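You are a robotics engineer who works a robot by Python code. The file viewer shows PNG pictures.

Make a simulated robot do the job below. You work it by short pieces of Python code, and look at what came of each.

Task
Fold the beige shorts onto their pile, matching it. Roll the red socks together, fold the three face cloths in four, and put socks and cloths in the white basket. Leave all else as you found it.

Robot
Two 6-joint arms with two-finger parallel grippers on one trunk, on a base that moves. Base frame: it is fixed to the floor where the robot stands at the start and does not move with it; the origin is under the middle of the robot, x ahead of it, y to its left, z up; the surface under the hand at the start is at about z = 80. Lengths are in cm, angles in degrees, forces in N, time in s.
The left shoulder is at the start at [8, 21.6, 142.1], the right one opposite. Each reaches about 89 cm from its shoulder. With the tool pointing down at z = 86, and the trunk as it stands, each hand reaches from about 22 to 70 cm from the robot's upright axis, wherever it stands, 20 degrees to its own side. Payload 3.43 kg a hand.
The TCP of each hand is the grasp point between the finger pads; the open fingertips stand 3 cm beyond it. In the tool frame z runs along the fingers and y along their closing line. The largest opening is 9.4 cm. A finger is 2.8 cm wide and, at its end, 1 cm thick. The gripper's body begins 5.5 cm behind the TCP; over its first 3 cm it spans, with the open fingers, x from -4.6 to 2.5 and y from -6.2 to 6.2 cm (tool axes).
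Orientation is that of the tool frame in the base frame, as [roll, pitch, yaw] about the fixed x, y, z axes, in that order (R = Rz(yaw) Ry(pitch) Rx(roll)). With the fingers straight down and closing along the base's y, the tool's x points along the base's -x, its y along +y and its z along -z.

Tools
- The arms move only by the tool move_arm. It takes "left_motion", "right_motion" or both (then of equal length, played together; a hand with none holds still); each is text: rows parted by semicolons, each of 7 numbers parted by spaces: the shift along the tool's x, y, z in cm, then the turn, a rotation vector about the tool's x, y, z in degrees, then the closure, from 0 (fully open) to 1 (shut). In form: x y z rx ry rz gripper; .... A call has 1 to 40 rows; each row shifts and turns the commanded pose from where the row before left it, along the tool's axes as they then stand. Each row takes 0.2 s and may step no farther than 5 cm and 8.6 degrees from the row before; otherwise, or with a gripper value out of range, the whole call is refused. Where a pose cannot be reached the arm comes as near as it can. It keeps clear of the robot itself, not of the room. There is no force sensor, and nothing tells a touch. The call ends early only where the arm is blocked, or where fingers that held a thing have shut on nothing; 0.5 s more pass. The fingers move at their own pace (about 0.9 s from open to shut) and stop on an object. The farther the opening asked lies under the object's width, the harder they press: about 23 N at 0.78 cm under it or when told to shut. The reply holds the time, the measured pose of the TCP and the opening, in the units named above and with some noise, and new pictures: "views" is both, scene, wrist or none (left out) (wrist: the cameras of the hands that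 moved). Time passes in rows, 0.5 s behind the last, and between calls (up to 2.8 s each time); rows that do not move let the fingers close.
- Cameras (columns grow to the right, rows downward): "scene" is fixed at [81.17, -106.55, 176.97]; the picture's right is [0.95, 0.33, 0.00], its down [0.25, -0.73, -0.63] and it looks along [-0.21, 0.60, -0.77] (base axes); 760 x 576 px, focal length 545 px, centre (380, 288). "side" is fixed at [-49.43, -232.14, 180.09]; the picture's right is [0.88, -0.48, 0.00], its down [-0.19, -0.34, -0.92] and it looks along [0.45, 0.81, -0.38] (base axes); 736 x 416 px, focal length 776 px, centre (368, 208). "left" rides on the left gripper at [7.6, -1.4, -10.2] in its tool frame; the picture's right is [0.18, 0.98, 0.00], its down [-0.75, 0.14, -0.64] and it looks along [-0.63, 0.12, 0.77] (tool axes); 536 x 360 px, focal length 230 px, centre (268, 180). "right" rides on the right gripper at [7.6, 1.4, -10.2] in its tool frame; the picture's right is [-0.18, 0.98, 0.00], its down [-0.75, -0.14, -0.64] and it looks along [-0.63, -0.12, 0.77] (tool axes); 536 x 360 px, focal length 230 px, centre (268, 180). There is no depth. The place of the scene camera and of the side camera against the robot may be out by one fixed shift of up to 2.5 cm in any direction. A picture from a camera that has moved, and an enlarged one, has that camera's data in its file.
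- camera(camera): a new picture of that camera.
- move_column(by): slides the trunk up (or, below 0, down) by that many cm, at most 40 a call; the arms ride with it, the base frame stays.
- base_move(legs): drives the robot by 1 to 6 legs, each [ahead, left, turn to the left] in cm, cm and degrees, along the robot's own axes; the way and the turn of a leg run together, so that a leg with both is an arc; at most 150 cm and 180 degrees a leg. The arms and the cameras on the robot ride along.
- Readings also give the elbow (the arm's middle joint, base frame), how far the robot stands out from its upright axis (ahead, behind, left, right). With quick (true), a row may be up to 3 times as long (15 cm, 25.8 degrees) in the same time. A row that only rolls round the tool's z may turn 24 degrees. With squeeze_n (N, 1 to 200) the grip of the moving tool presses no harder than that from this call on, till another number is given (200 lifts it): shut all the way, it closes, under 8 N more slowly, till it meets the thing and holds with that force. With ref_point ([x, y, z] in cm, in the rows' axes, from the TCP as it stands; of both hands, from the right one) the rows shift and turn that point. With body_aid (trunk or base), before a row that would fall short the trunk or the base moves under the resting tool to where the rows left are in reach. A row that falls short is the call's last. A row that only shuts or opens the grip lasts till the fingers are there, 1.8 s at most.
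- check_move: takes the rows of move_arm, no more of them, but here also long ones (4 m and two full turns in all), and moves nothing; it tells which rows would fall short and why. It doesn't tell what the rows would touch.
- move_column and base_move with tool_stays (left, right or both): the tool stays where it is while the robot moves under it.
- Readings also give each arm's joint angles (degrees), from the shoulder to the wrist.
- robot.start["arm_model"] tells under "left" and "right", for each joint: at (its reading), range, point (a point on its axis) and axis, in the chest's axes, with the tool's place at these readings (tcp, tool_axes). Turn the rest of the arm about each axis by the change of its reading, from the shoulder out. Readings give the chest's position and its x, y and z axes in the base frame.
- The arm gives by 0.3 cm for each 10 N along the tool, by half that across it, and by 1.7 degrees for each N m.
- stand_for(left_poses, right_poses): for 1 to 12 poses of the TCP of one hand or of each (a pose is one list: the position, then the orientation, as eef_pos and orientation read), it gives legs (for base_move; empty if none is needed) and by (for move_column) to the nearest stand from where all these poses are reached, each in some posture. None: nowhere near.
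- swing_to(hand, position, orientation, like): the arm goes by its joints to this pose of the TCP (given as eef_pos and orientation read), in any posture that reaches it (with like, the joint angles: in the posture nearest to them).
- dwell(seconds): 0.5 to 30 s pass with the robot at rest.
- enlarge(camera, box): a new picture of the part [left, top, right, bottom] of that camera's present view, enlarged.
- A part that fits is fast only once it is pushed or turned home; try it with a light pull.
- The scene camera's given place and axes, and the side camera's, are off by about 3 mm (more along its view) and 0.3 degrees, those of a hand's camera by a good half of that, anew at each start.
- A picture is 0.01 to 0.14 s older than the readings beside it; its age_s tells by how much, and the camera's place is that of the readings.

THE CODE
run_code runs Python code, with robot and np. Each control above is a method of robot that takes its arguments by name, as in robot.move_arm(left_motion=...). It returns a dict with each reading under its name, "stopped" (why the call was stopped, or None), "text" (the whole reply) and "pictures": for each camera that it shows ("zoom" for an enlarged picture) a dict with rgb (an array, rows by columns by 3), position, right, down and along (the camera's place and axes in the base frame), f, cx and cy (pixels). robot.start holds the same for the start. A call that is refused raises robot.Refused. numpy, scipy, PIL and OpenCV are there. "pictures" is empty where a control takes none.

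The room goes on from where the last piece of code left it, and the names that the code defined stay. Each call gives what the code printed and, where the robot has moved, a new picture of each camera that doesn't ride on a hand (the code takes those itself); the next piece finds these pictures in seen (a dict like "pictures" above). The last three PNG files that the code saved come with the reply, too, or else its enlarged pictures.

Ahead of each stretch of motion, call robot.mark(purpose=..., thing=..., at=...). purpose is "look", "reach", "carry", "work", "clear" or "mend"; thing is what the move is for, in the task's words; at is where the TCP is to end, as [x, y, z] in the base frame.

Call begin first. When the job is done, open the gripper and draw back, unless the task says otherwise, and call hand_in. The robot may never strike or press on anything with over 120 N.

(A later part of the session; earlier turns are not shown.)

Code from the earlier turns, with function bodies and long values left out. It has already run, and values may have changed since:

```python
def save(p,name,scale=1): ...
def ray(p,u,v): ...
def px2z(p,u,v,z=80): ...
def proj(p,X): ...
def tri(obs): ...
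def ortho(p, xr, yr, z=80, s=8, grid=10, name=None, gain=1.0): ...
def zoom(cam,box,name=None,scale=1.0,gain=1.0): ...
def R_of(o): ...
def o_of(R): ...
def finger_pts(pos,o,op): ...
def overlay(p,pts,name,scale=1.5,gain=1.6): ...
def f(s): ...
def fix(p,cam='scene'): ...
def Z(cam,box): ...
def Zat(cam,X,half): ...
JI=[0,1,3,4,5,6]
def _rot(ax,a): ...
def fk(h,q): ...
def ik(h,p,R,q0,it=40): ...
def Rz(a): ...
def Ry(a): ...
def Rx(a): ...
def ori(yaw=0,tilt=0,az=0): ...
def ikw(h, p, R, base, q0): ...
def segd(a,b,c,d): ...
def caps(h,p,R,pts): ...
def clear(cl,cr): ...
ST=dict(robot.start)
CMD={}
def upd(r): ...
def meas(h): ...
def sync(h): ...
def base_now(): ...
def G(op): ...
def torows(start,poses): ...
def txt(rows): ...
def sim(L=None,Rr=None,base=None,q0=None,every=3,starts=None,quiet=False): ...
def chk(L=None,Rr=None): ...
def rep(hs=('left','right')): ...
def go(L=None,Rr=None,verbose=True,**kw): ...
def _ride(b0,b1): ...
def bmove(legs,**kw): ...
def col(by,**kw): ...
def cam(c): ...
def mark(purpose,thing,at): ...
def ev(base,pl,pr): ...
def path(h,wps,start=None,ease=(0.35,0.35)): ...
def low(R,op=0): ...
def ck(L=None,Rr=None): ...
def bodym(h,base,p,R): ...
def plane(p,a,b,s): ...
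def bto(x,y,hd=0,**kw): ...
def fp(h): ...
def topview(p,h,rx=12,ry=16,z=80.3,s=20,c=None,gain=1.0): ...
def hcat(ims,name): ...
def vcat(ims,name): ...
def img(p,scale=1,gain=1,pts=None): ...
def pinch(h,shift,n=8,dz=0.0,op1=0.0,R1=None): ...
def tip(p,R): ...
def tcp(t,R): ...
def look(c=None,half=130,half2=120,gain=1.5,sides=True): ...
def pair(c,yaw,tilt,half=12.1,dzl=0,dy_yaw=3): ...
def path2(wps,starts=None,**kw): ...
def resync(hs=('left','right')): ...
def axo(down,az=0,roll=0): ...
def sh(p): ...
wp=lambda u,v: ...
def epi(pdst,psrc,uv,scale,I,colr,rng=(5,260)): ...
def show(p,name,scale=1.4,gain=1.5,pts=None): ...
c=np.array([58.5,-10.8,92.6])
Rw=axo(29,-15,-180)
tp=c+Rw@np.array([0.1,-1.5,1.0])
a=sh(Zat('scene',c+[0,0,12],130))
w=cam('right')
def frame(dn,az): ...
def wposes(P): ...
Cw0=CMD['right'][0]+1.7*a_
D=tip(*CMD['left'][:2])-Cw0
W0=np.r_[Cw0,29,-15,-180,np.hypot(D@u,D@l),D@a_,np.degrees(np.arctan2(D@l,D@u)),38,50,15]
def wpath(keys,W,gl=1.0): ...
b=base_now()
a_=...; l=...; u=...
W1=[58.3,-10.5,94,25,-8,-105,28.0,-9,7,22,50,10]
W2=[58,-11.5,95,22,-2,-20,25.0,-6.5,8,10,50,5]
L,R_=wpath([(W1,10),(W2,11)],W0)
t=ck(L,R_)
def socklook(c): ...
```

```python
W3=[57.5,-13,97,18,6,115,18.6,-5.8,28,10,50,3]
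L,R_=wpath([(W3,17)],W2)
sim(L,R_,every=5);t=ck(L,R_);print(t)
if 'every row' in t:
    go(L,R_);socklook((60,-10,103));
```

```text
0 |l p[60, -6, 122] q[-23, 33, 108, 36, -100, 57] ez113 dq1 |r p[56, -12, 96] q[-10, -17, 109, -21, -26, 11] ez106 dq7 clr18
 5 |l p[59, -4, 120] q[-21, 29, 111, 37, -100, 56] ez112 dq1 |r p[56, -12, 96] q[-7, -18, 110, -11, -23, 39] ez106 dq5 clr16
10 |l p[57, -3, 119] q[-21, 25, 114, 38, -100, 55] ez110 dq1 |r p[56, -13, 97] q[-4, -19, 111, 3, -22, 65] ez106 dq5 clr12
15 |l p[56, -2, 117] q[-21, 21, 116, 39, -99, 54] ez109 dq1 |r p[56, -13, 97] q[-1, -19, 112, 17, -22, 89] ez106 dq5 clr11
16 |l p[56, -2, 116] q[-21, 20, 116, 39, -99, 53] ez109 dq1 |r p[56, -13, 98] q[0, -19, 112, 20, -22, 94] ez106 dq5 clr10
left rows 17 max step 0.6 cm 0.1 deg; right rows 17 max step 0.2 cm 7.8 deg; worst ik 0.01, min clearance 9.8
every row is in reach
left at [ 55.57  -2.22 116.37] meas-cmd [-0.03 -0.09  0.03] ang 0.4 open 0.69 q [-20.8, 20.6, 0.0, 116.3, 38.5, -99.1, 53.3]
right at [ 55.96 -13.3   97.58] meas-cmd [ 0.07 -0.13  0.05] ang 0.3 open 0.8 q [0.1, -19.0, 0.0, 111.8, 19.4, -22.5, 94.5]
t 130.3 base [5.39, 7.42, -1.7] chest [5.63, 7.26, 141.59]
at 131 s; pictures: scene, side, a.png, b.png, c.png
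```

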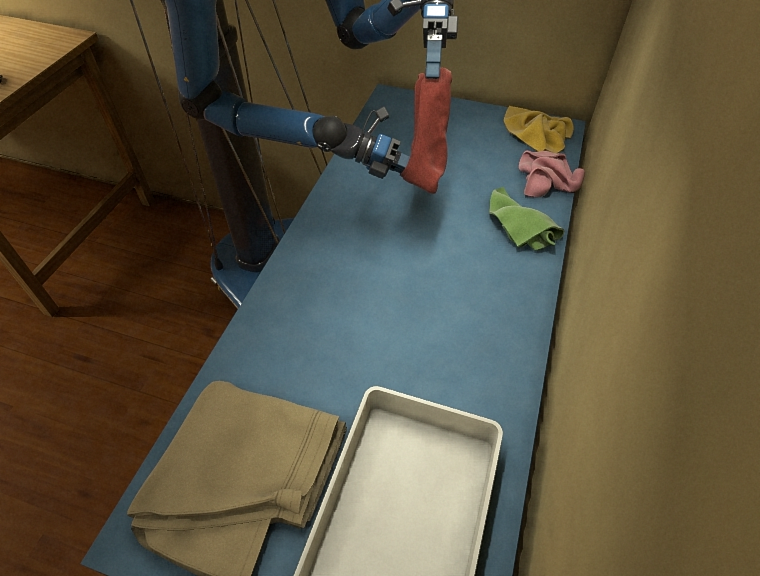

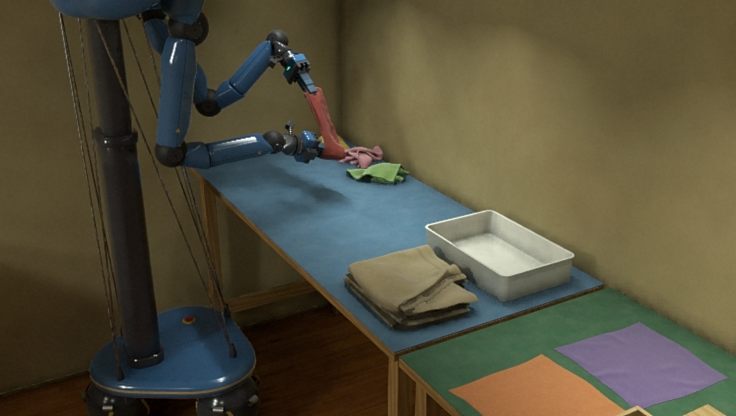

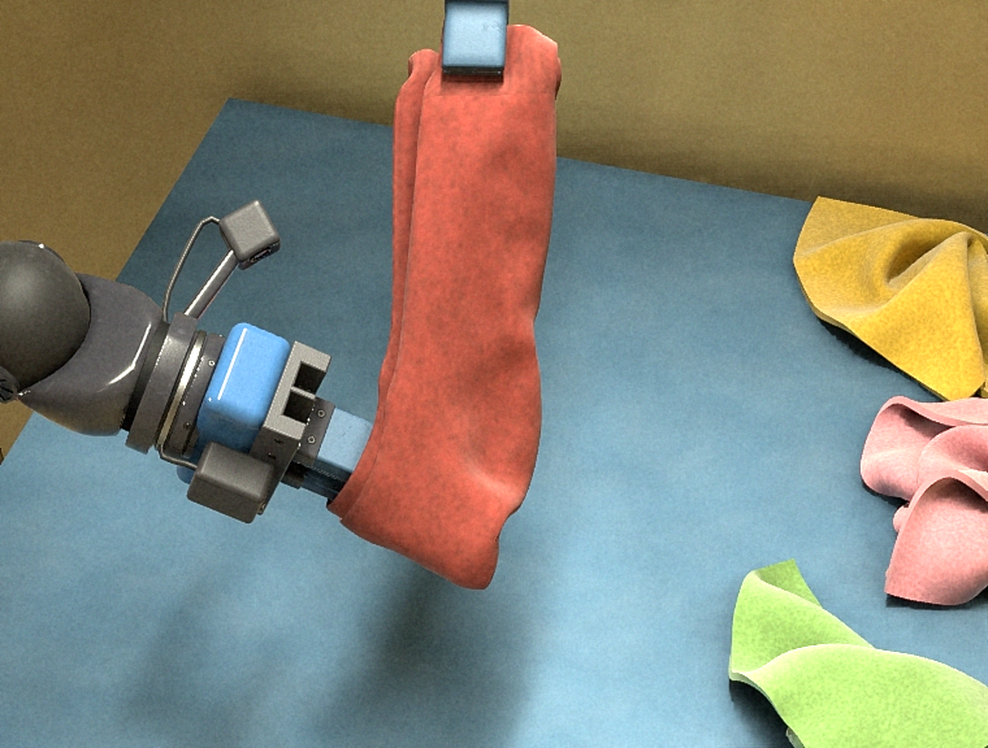

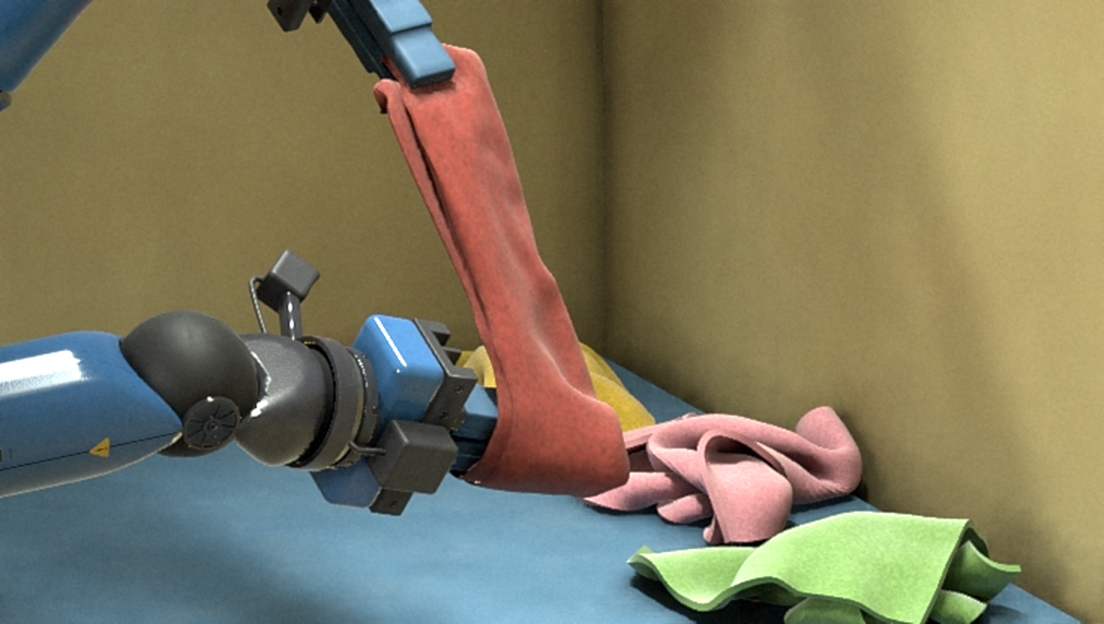

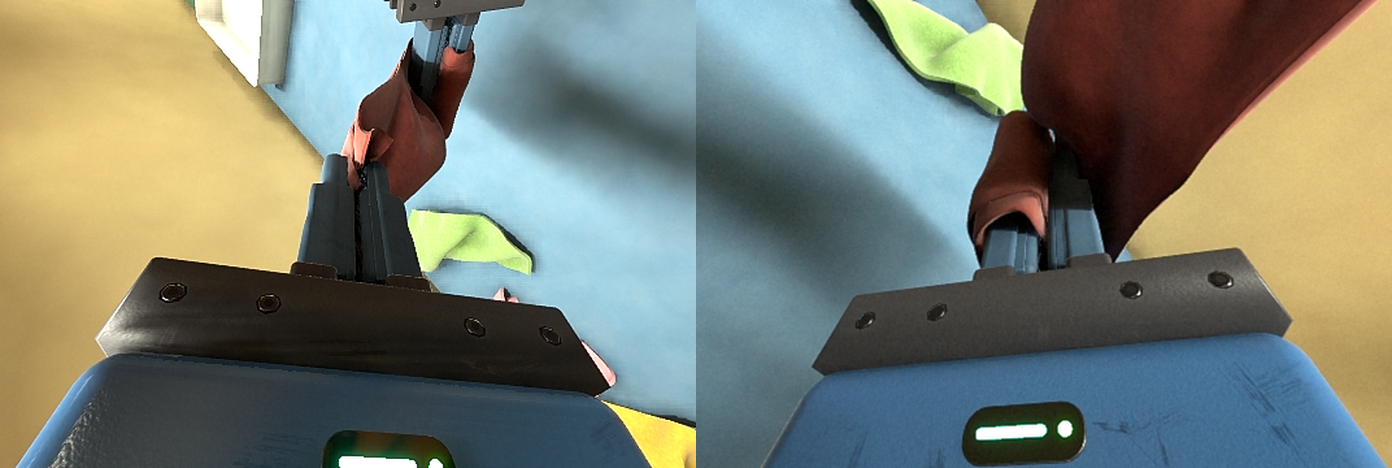

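```python
W4=[57.2,-14,97.5,16.5,10,160,15.6,-1.5,52,12,53,-6]
W5=[57,-15,98,15,15,226,10.6,0.5,100,15,58,-8]
L,R_=wpath([(W4,7),(W5,11)],W3)
sim(L,R_,every=4);t=ck(L,R_);print(t)
if 'every row' in t:
    go(L,R_);socklook((59,-10,98));
```

```text
0 |l p[56, -1, 115] q[-19, 19, 115, 40, -98, 52] ez109 dq2 |r p[56, -13, 98] q[1, -19, 112, 23, -22, 97] ez106 dq4 clr9
 4 |l p[56, 0, 111] q[-15, 16, 110, 46, -96, 45] ez108 dq2 |r p[56, -14, 98] q[4, -19, 112, 37, -24, 109] ez106 dq3 clr10
 8 |l p[55, 1, 107] q[-14, 13, 105, 50, -91, 38] ez107 dq2 |r p[56, -14, 98] q[7, -19, 111, 46, -27, 124] ez106 dq4 clr9
12 |l p[54, 0, 102] q[-15, 9, 101, 51, -84, 33] ez106 dq2 |r p[55, -15, 98] q[10, -19, 111, 52, -30, 141] ez106 dq4 clr8
16 |l p[54, -2, 98] q[-17, 8, 95, 52, -77, 29] ez106 dq2 |r p[55, -15, 98] q[12, -18, 111, 57, -33, 160] ez106 dq5 clr7
17 |l p[54, -2, 98] q[-18, 8, 93, 53, -75, 28] ez106 dq2 |r p[55, -15, 98] q[13, -18, 111, 58, -34, 165] ez106 dq5 clr7
left rows 18 max step 1.3 cm 1.2 deg; right rows 18 max step 0.2 cm 6.3 deg; worst ik 0.01, min clearance 7.0
every row is in reach
left at [54.08 -2.54 97.76] meas-cmd [ 0.02 -0.17  0.09] ang 0.2 open 0.69 q [-18.1, 7.8, 0.0, 93.0, 52.9, -74.8, 28.0]
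right at [ 55.49 -15.53  98.43] meas-cmd [ 0.08 -0.1  -0.01] ang 0.4 open 0.8 q [13.1, -18.0, 0.0, 110.8, 57.9, -34.8, 164.6]
t 134.8 base [5.39, 7.42, -1.7] chest [5.65, 7.24, 141.59]
at 135 s; pictures: scene, side, a.png, b.png, c.png
```

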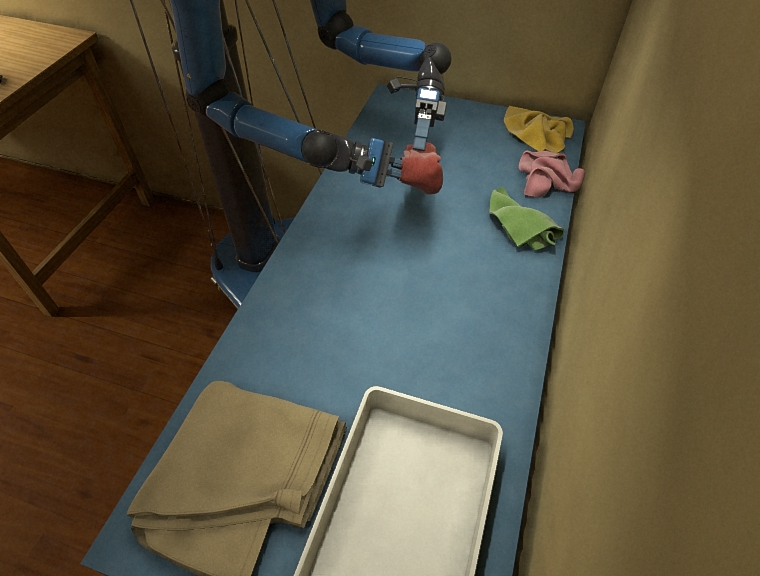

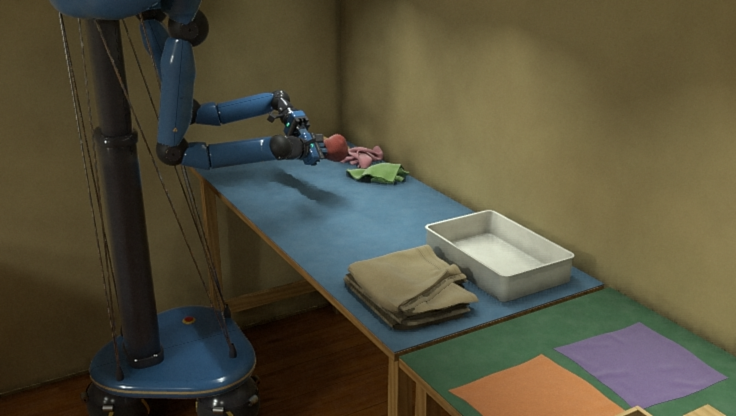

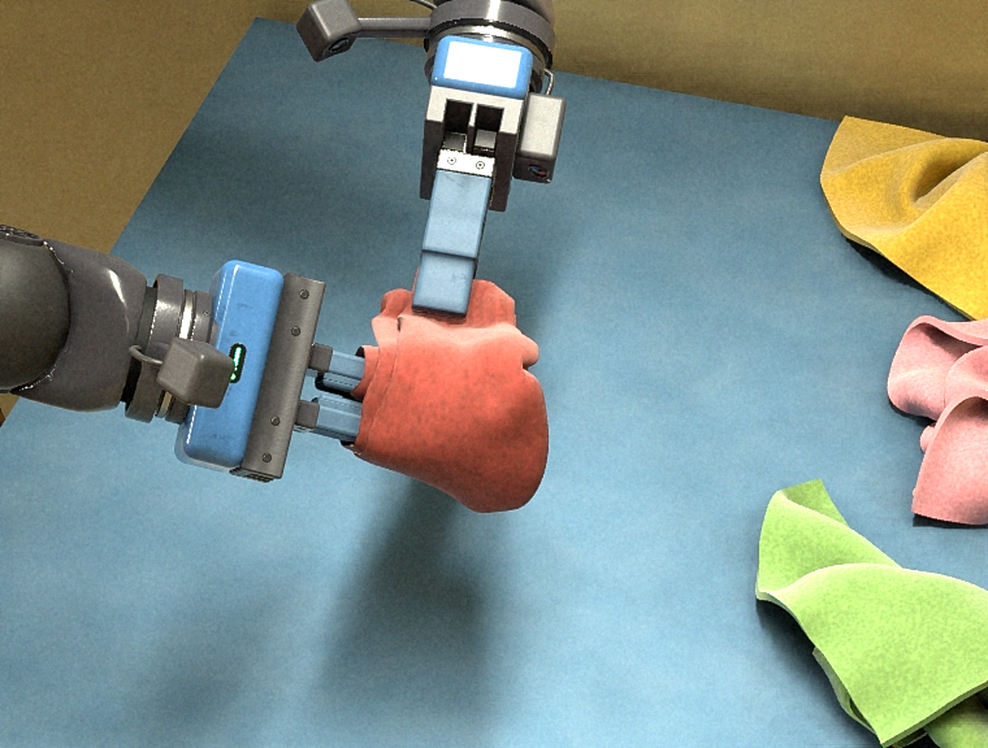

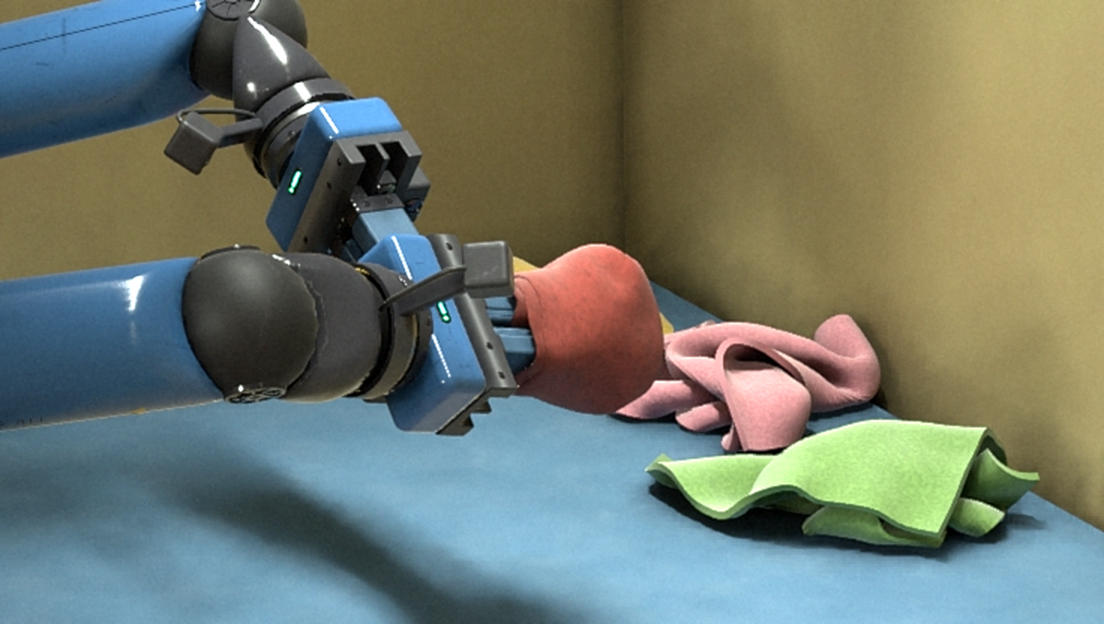

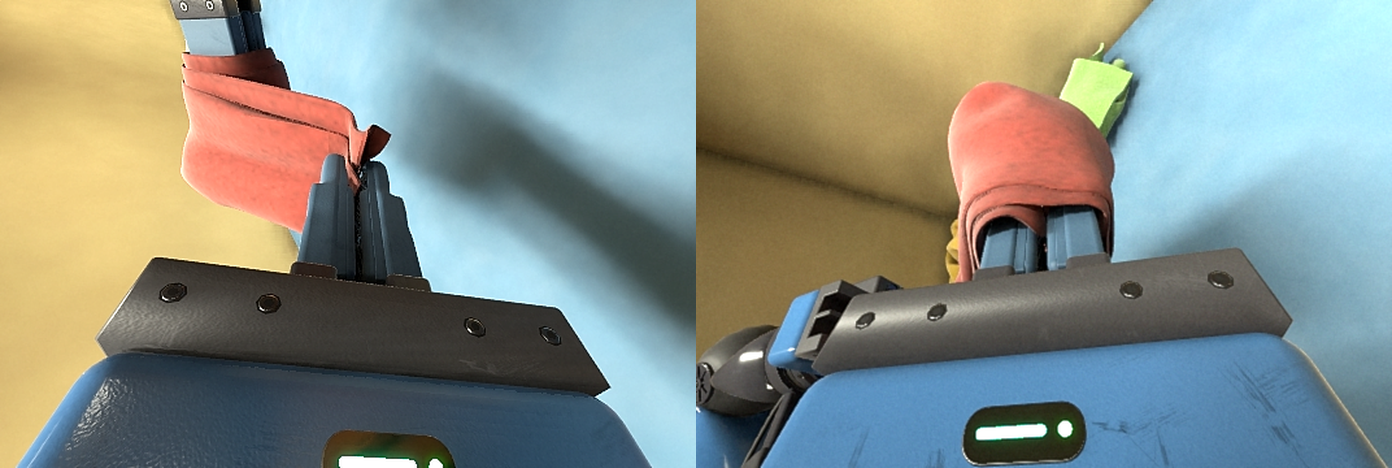

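```python
b=base_now()
for C,dn,az in[((57,-15,99),3,12),((57,-15,100),-5,10),((57,-15,101),-10,8),((57,-15,101),-12,3),((58,-14,100),-8,0),((58,-14,99),-5,2)]:
    a_,u,l=frame(dn,az);q,e,pts=ikw('right',np.array(C)-1.7*a_,axo(dn,az,200),b,[13,-18,0,110,100,-35,90])
    print(C,dn,az,np.round(q[JI]),round(e,2),'max roll',round(200+172-q[6]),pts[5].round(0))
```

```text
(57, -15, 99) 3 12 [ 11. -19. 105.  92. -25. 106.] 0.0 max roll 266 [ 35. -20. 100.]
(57, -15, 100) -5 10 [  9. -19. 101. 121. -25.  78.] 0.0 max roll 294 [ 35. -19.  98.]
(57, -15, 101) -10 8 [  7. -19.  99. 139. -26.  61.] 0.01 max roll 311 [ 35. -18.  97.]
(57, -15, 101) -12 3 [  2. -19.  98. 163. -24.  37.] 0.0 max roll 335 [ 35. -16.  96.]
(58, -14, 100) -8 0 [ -3. -18.  97. 164. -19.  17.] 8.89 max roll 355 [ 36. -14.  97.]
(58, -14, 99) -5 2 [ -1. -18.  98. 164. -15.  30.] 2.53 max roll 342 [ 36. -15.  97.]
at 135 s; pictures: none, as the robot has not moved
```

```python
W6=[57,-15,99.3,3,12,258,8.6,0.8,112,12,60,0]
L,R_=wpath([(W6,6)],W5)
pL,RL,_=L[-1]
# let go, draw back, rise toward the roll's free end
stL=L[-1];stR=R_[-1]
a_,u,l=frame(-10,7);Cw=np.array([57,-15,101.]);Rend=axo(-10,7,306)
RLg=Rz(7)@Ry(-10)@Rx(-48)@ori(0)
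pre=Cw+3.2*a_-10*RLg[:,2]
L2=path('left',[(pL+[0,0.5,0.5],None,G(3.5),3),(pL+[0.5,6,3],None,G(6),4),(tcp(pre,RLg),RLg,G(9.4),8)],stL)
R2=path('right',[(None,None,None,5),(Cw-1.7*a_,Rend,None,10)],stR)
sim(L+L2,R_+R2,every=4);t=ck(L+L2,R_+R2);print(t)
if 'every row' in t:
    mark('work','red socks',R2[-1][0])
    go(L+L2,R_+R2);a,b=socklook((59,-12,100));
```

```text
0 |l p[54, -3, 98] q[-18, 8, 93, 53, -73, 28] ez106 dq1 |r p[55, -15, 99] q[13, -19, 110, 62, -32, 166] ez106 dq4 clr7
 4 |l p[55, -4, 97] q[-21, 8, 92, 51, -68, 28] ez106 dq1 |r p[55, -15, 99] q[11, -19, 107, 84, -26, 167] ez106 dq6 clr5
 8 |l p[55, -4, 98] q[-20, 8, 93, 51, -67, 28] ez106 dq1 |r p[55, -15, 99] q[11, -19, 106, 91, -25, 166] ez106 dq0 clr5
12 |l p[56, 1, 101] q[-13, 6, 99, 53, -76, 27] ez106 dq2 |r p[55, -15, 100] q[11, -19, 104, 101, -25, 165] ez106 dq5 clr10
16 |l p[57, -2, 106] q[-18, 12, 105, 43, -82, 35] ez107 dq3 |r p[55, -15, 100] q[9, -19, 101, 121, -25, 166] ez106 dq5 clr8
20 |l p[57, -5, 110] q[-24, 19, 106, 34, -88, 39] ez108 dq2 |r p[55, -15, 101] q[6, -19, 99, 142, -25, 164] ez106 dq6 clr7
left rows 21 max step 2.0 cm 2.0 deg; right rows 21 max step 0.2 cm 5.8 deg; worst ik 0.01, min clearance 5.0
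every row is in reach
left at [ 57.41  -5.34 110.13] meas-cmd [-0.04 -0.13  0.01] ang 0.2 open 9.38 q [-24.3, 18.8, 0.0, 106.1, 34.3, -88.1, 39.2]
right at [ 55.32 -15.32 100.71] meas-cmd [-0.02 -0.12  0.01] ang 0.3 open 0.8 q [6.8, -18.7, 0.0, 99.1, 141.1, -25.2, 165.0]
t 139.5 base [5.39, 7.42, -1.7] chest [5.65, 7.23, 141.59]
at 140 s; pictures: scene, side, a.png, b.png, c.png
```

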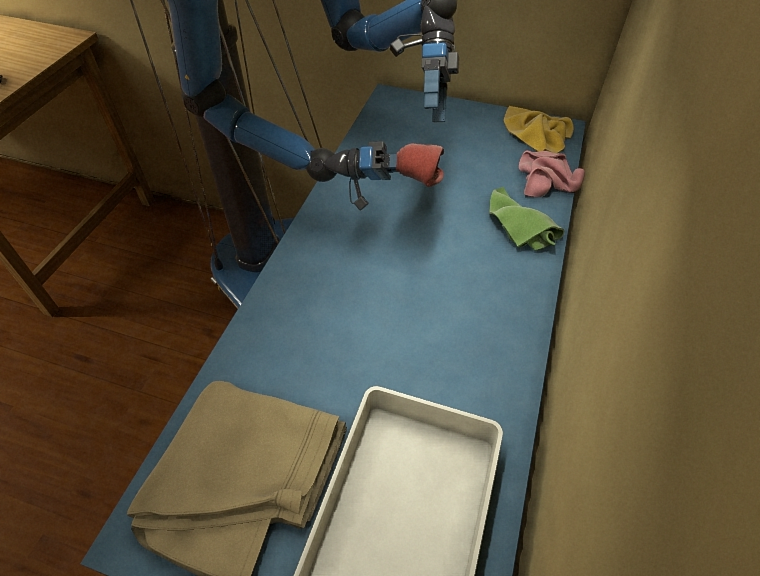

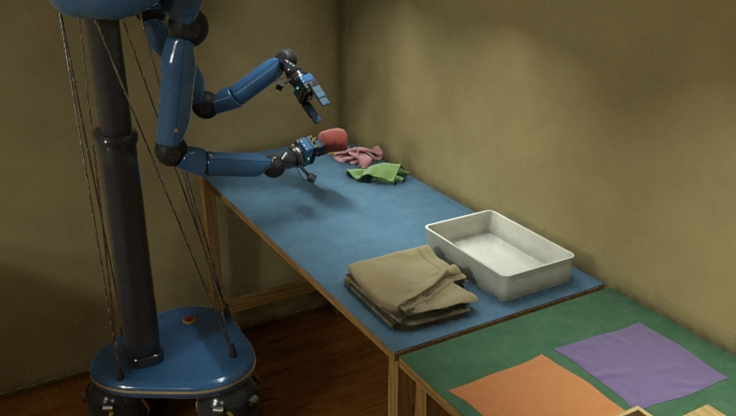

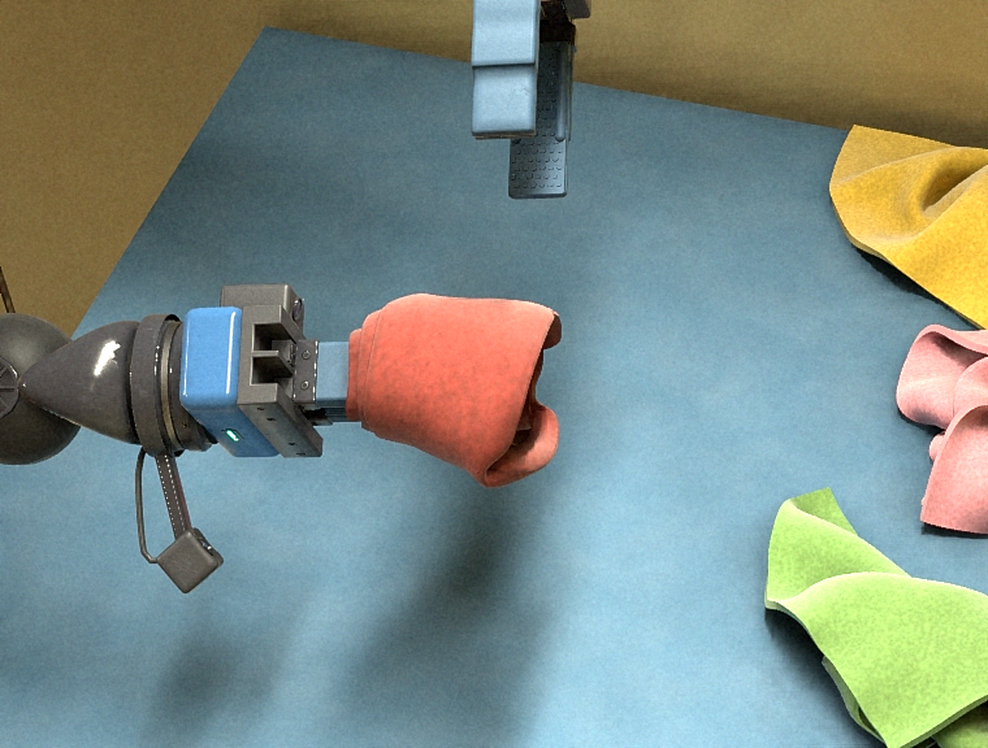

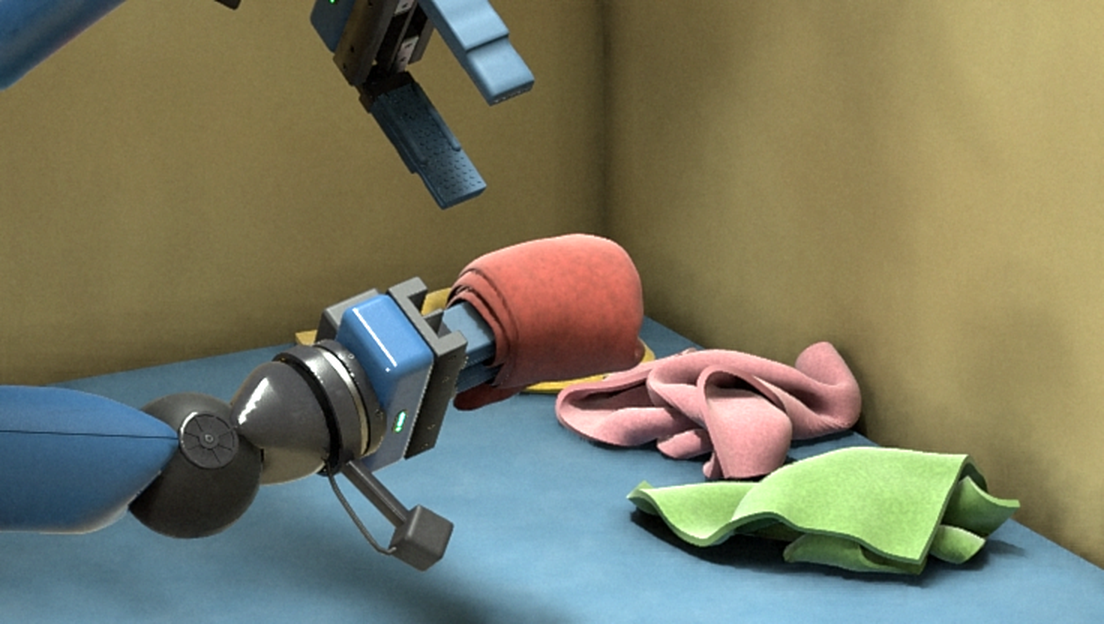

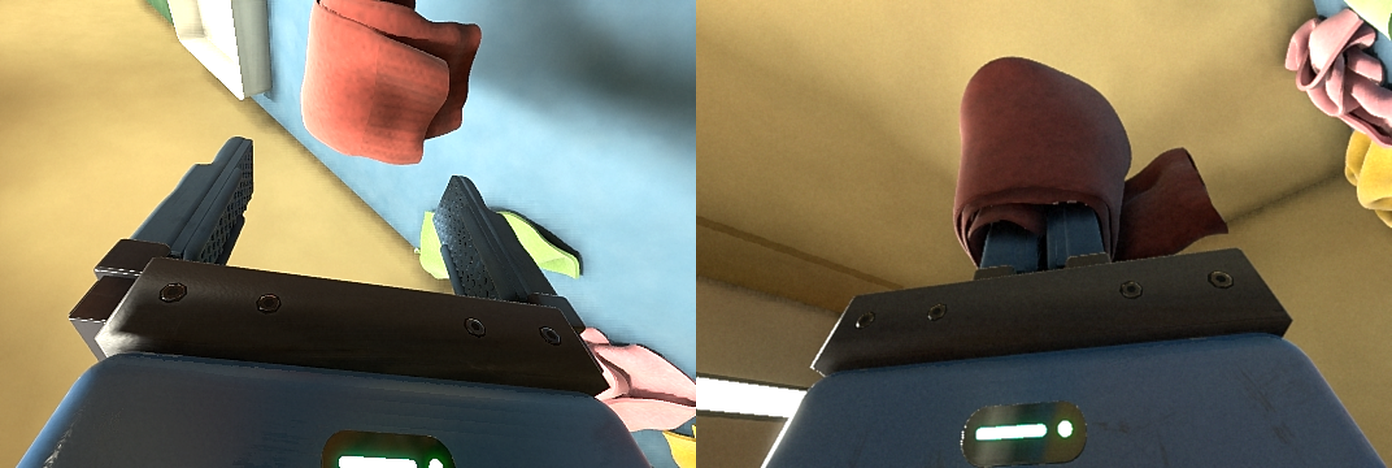

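```python
resync()
pR,RR_,_=CMD['right'];a_=RR_[:,2];T=tip(pR,RR_);_,u,l=frame(-10,7)
def ring(s,r): return [T+s*a_+r*(np.cos(t)*u+np.sin(t)*l) for t in np.linspace(0,2*np.pi,24)]
pts=[T+s*a_ for s in(0,1,2,3,4,5)]+ring(0,4)+ring(3.5,4)
a=sh(Zat('scene',T,63));b=sh(Zat('side',T,62));w2=cam('left')
show(a,'a.png',1.3,1.7,pts);show(b,'b.png',1.5,1.6,pts);show(w2,'c.png',2,1.1,pts)
```

```text
at 143 s; pictures: a.png, b.png, c.png
```

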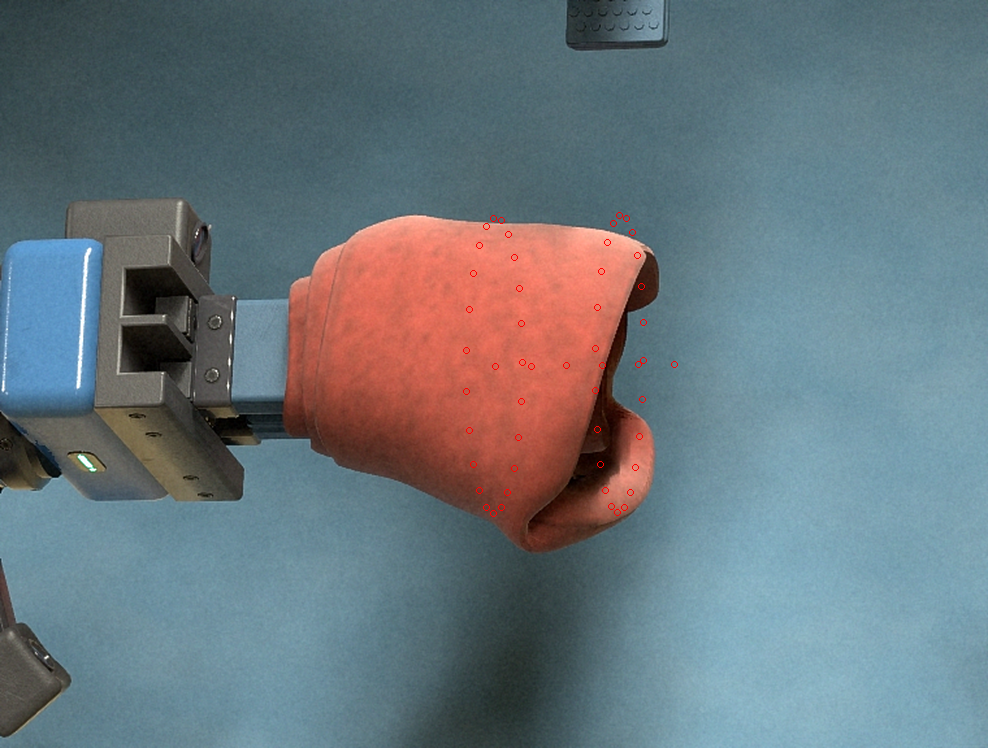

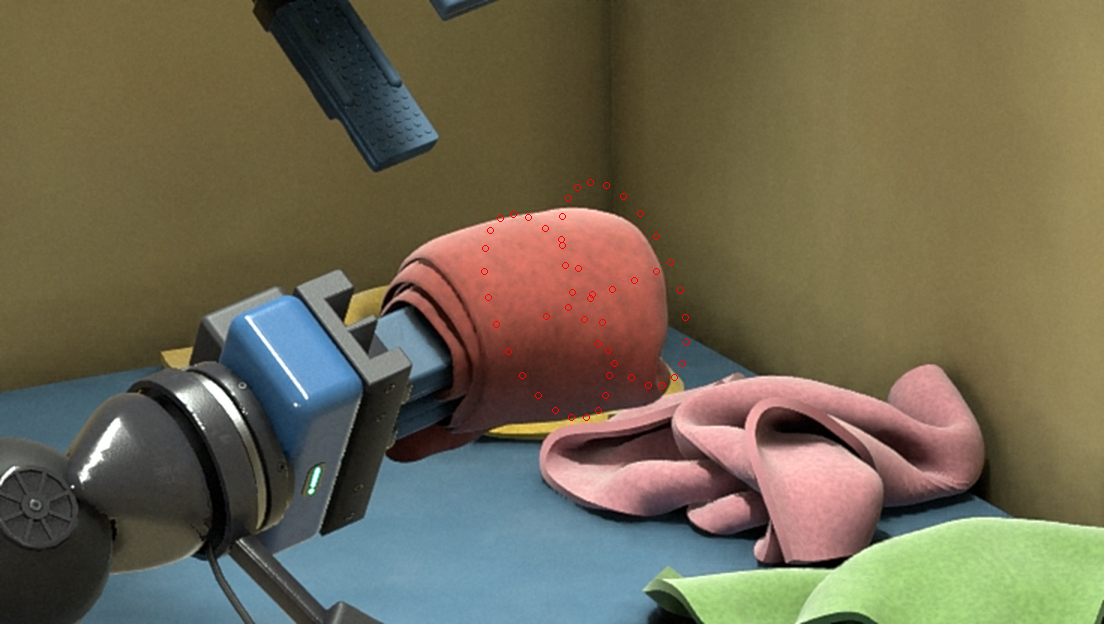

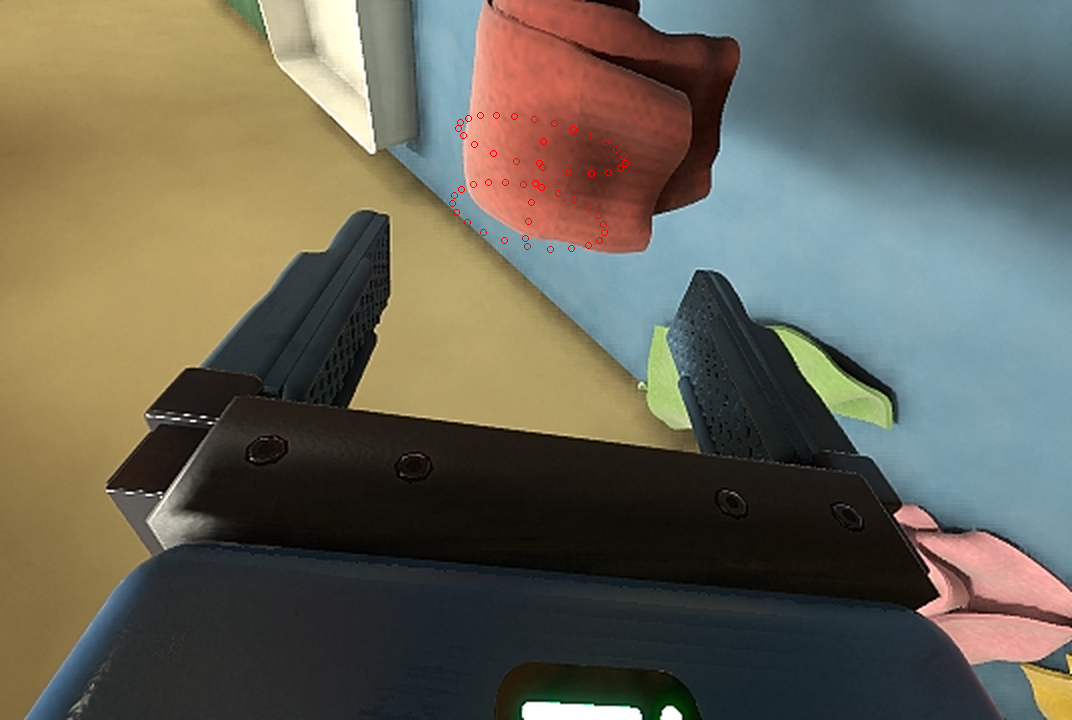

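```python
RLg=Rz(7)@Ry(-10)@Rx(-48)@ori(0)
print(RLg[:,0]@a_)
tg=T+1.7*a_+0.35*RLg[:,1]+2.8*RLg[:,2]
L=path('left',[(tcp(tg,RLg)-6*RLg[:,2],RLg,None,4),(tcp(tg,RLg),None,None,5),(tcp(tg-0.35*RLg[:,1],RLg),None,1.0,7),(None,None,1.0,3)])
sim(L,None,quiet=True);t=ck(L,None);print(t)
if 'every row' in t:
    mark('reach','red socks',L[-1][0])
    go(L,None,squeeze_n=8)
    a=sh(Zat('scene',T,63));b=sh(Zat('side',T,62));w2=cam('left');w=cam('right')
    show(a,'a.png',1.3,1.7);show(b,'b.png',1.5,1.6);hcat([img(w2,1.3,1.2),img(w,1.3,1.6)],'c.png')
```

```text
-1.0000000000000002
left rows 19 max step 2.1 cm 0.0 deg; worst ik 0.01, min clearance -1.9
every row is in reach
left at [ 59.9  -14.57 101.67] meas-cmd [0.03 0.04 0.02] ang 0.4 open 4.1 q [-32.5, 24.7, 0.0, 80.7, 31.8, -67.3, 34.4]
t 153.9 base [5.39, 7.42, -1.7] chest [5.64, 7.25, 141.59]
at 154 s; pictures: scene, side, a.png, b.png, c.png
```

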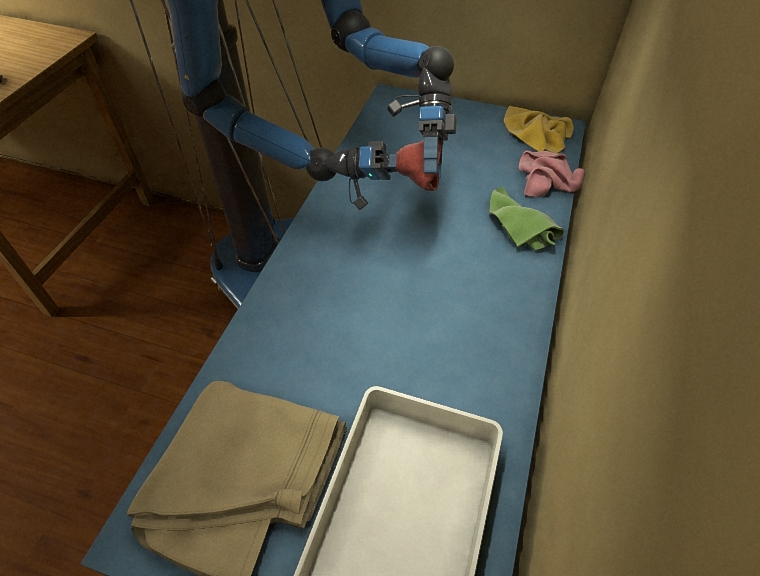

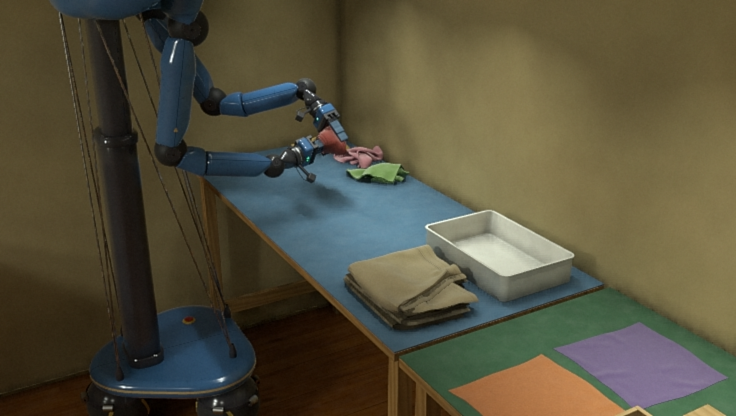

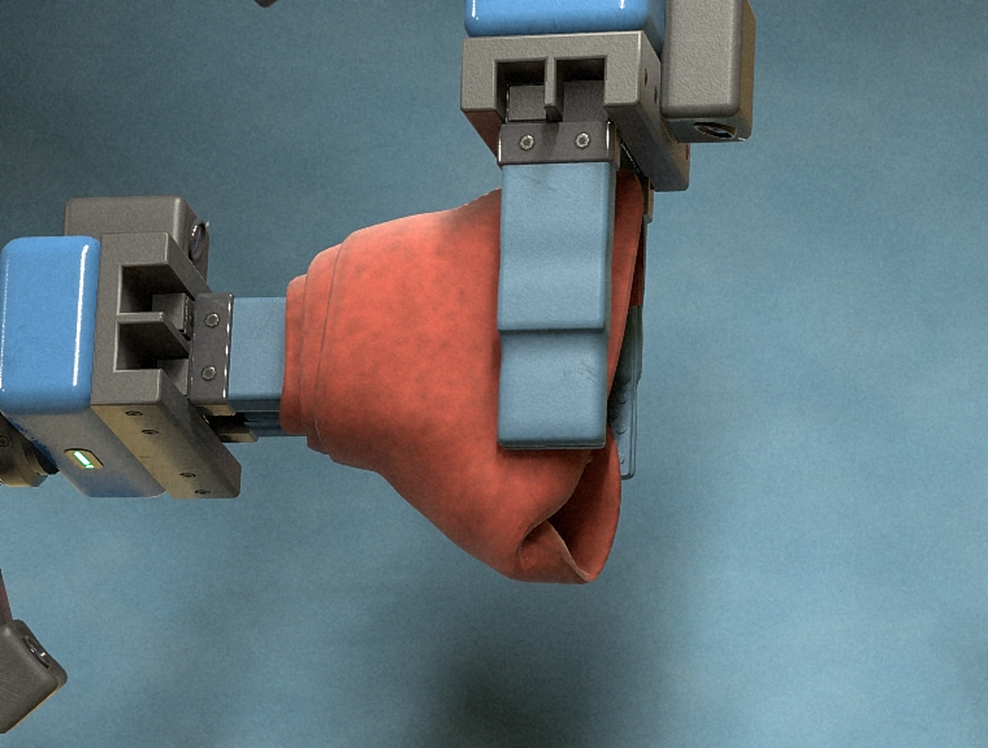

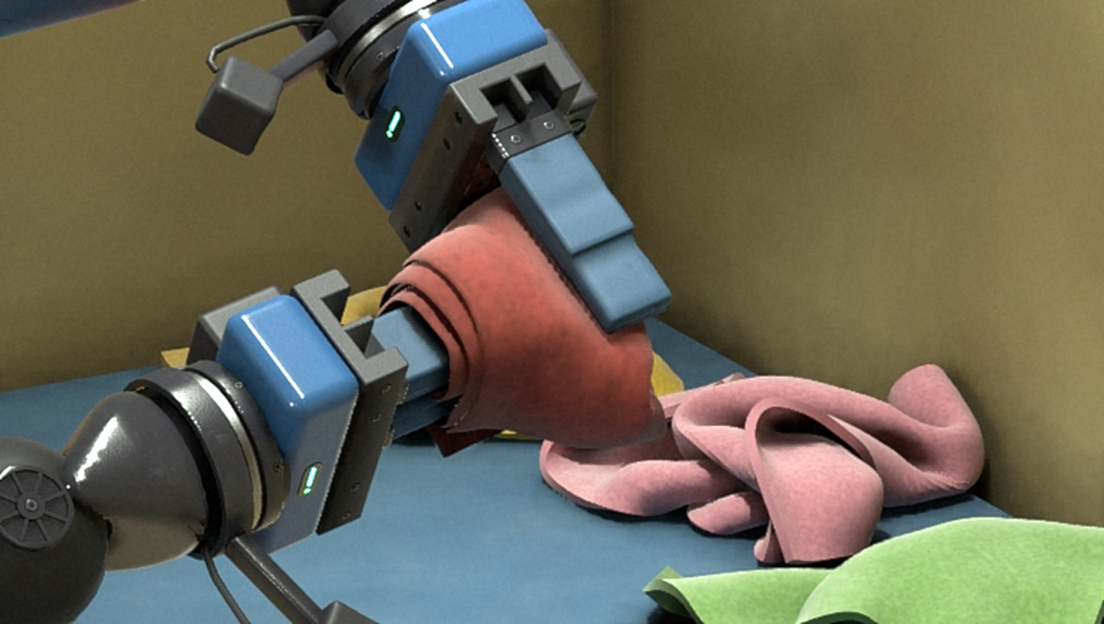

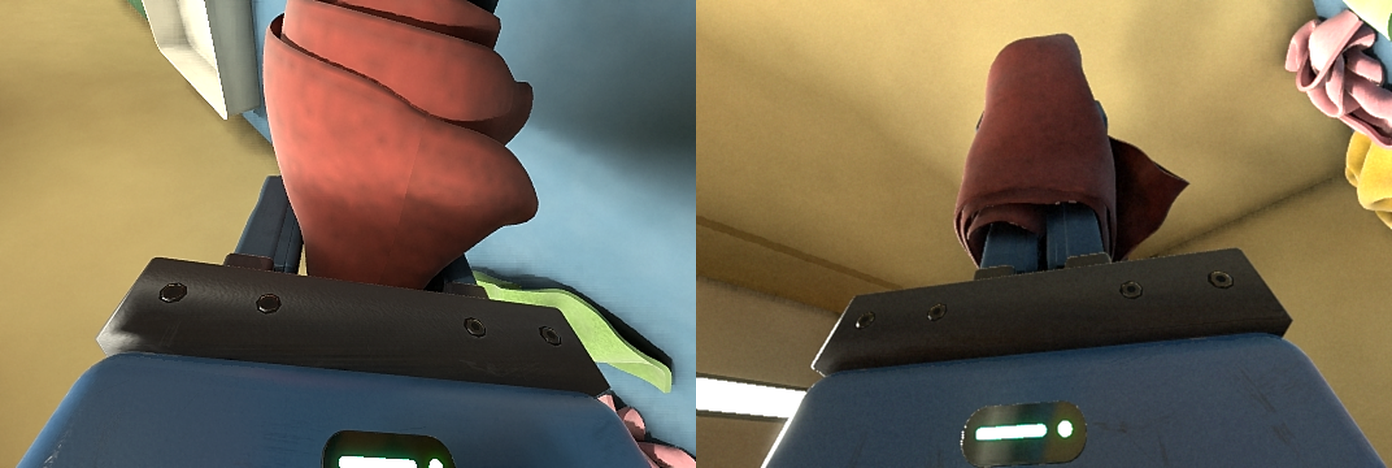

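```python
pR,RR_,_=CMD['right'];a_=RR_[:,2]
R_=path('right',[(None,None,G(1.35),3),(pR-2.5*a_,None,None,6),(None,None,None,2)])
L=[CMD['left']]*len(R_)
t=ck(L,R_);print(t)
mark('clear','red socks',R_[-1][0])
go(L,R_)
a=sh(Zat('scene',T,63));b=sh(Zat('side',T,62));w2=cam('left');w=cam('right')
show(a,'a.png',1.3,1.7);show(b,'b.png',1.5,1.6);hcat([img(w2,1.3,1.2),img(w,1.3,1.6)],'c.png')
```

```text
every row is in reach
left at [ 59.85 -14.61 101.64] meas-cmd [-0.02  0.   -0.01] ang 0.1 open 1.25 q [-32.7, 24.7, 0.0, 80.8, 31.3, -67.5, 34.8]
right at [ 52.93 -15.65 100.28] meas-cmd [ 0.05 -0.03  0.01] ang 0.2 open 1.32 q [8.3, -22.1, 0.0, 100.9, 140.8, -27.0, 165.1]
t 160.6 base [5.39, 7.42, -1.7] chest [5.65, 7.25, 141.59]
at 161 s; pictures: scene, side, a.png, b.png, c.png
```

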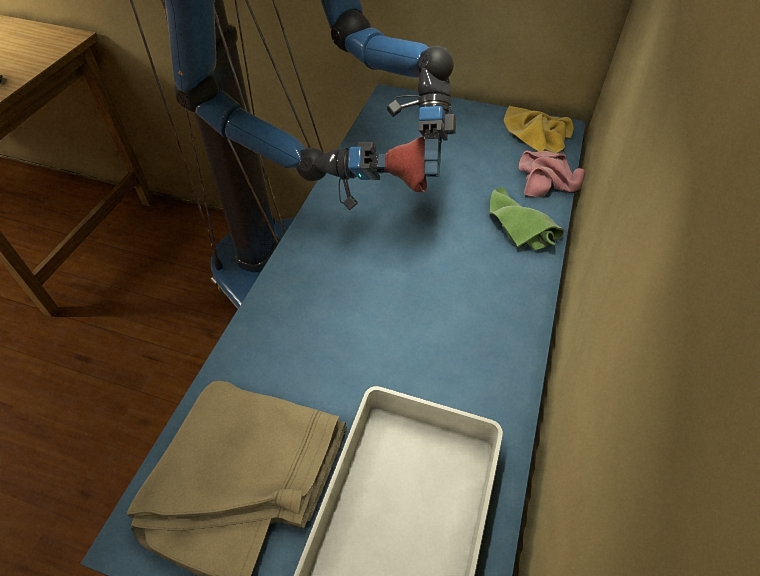

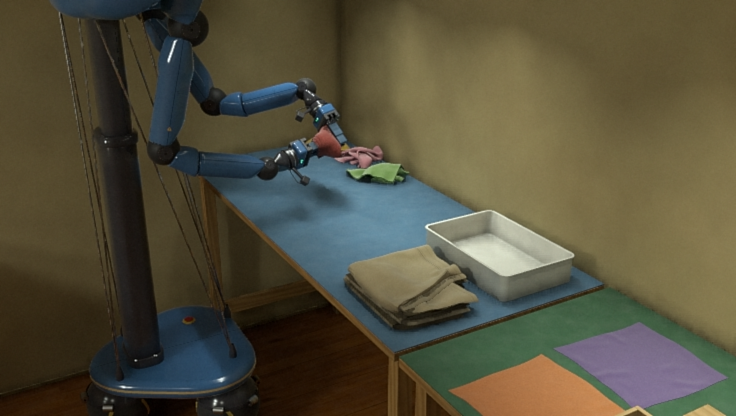

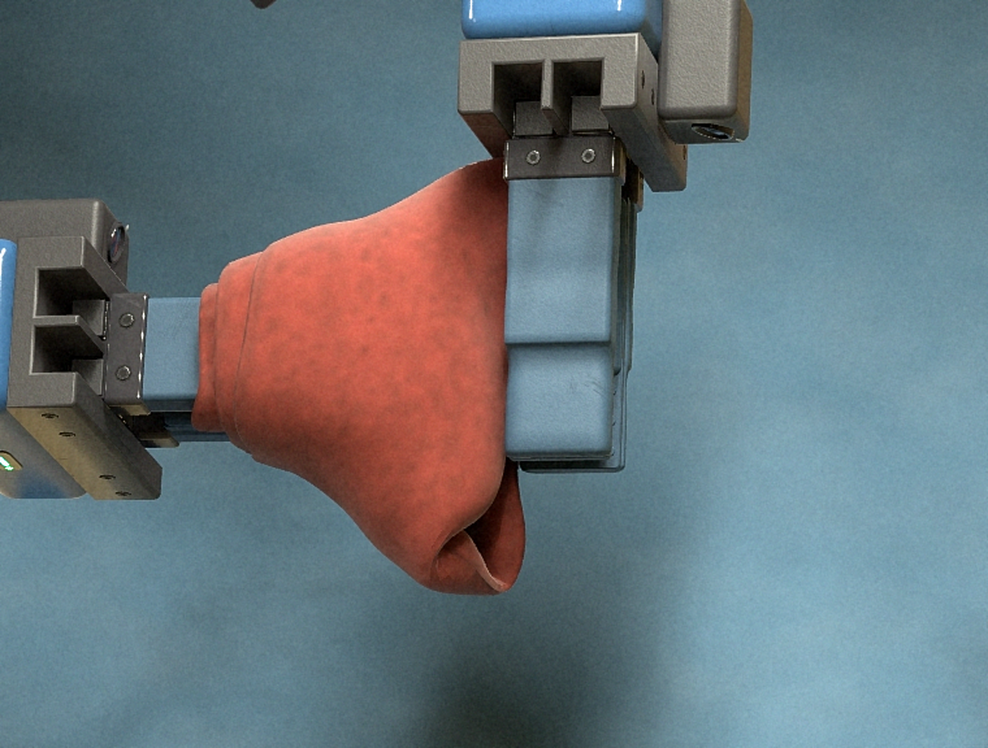

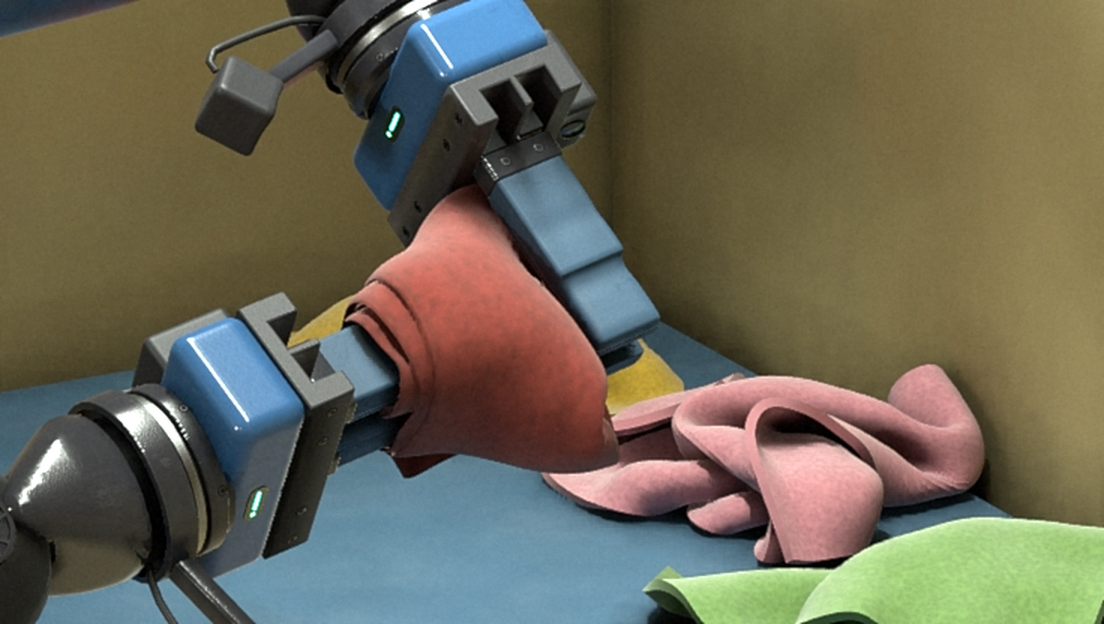

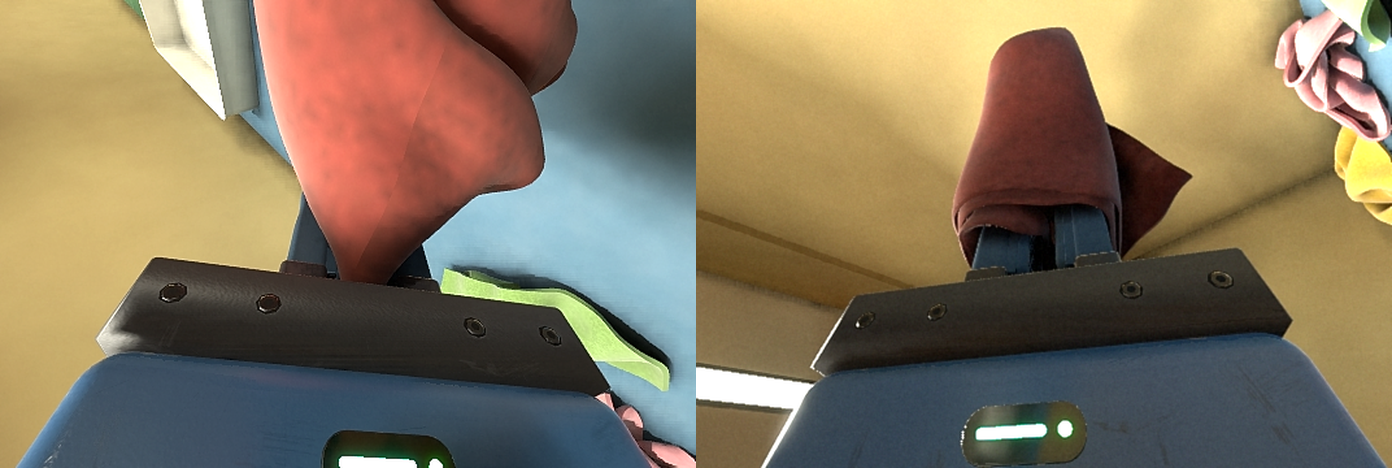

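```python
pL,RL,_=CMD['left']
L=path('left',[(None,None,G(8),4),(None,None,None,14)])
R_=path('right',[(None,None,None,3),(pR,None,G(3.0),8),(None,None,None,2),(None,None,G(1.45),4),(None,None,None,1)])
t=ck(L,R_);print(t)
mark('mend','red socks',R_[-1][0])
go(L,R_,squeeze_n=200)
a=sh(Zat('scene',T,63));b=sh(Zat('side',T,62));w2=cam('left');w=cam('right')
show(a,'a.png',1.3,1.7);show(b,'b.png',1.5,1.6);hcat([img(w2,1.3,1.2),img(Z('right',[170,10,400,210]),1.3,2.0)],'c.png')
```

```text
every row is in reach
left at [ 59.82 -14.58 101.66] meas-cmd [-0.05  0.03  0.01] ang 0.1 open 7.95 q [-32.7, 24.7, 0.0, 80.9, 31.3, -67.6, 34.9]
right at [ 55.39 -15.32 100.78] meas-cmd [0.07 0.   0.08] ang 0.3 open 1.41 q [6.4, -18.8, 0.0, 99.5, 141.4, -24.2, 164.5]
t 165.6 base [5.39, 7.42, -1.7] chest [5.65, 7.25, 141.59]
at 167 s; pictures: scene, side, a.png, b.png, c.png
```

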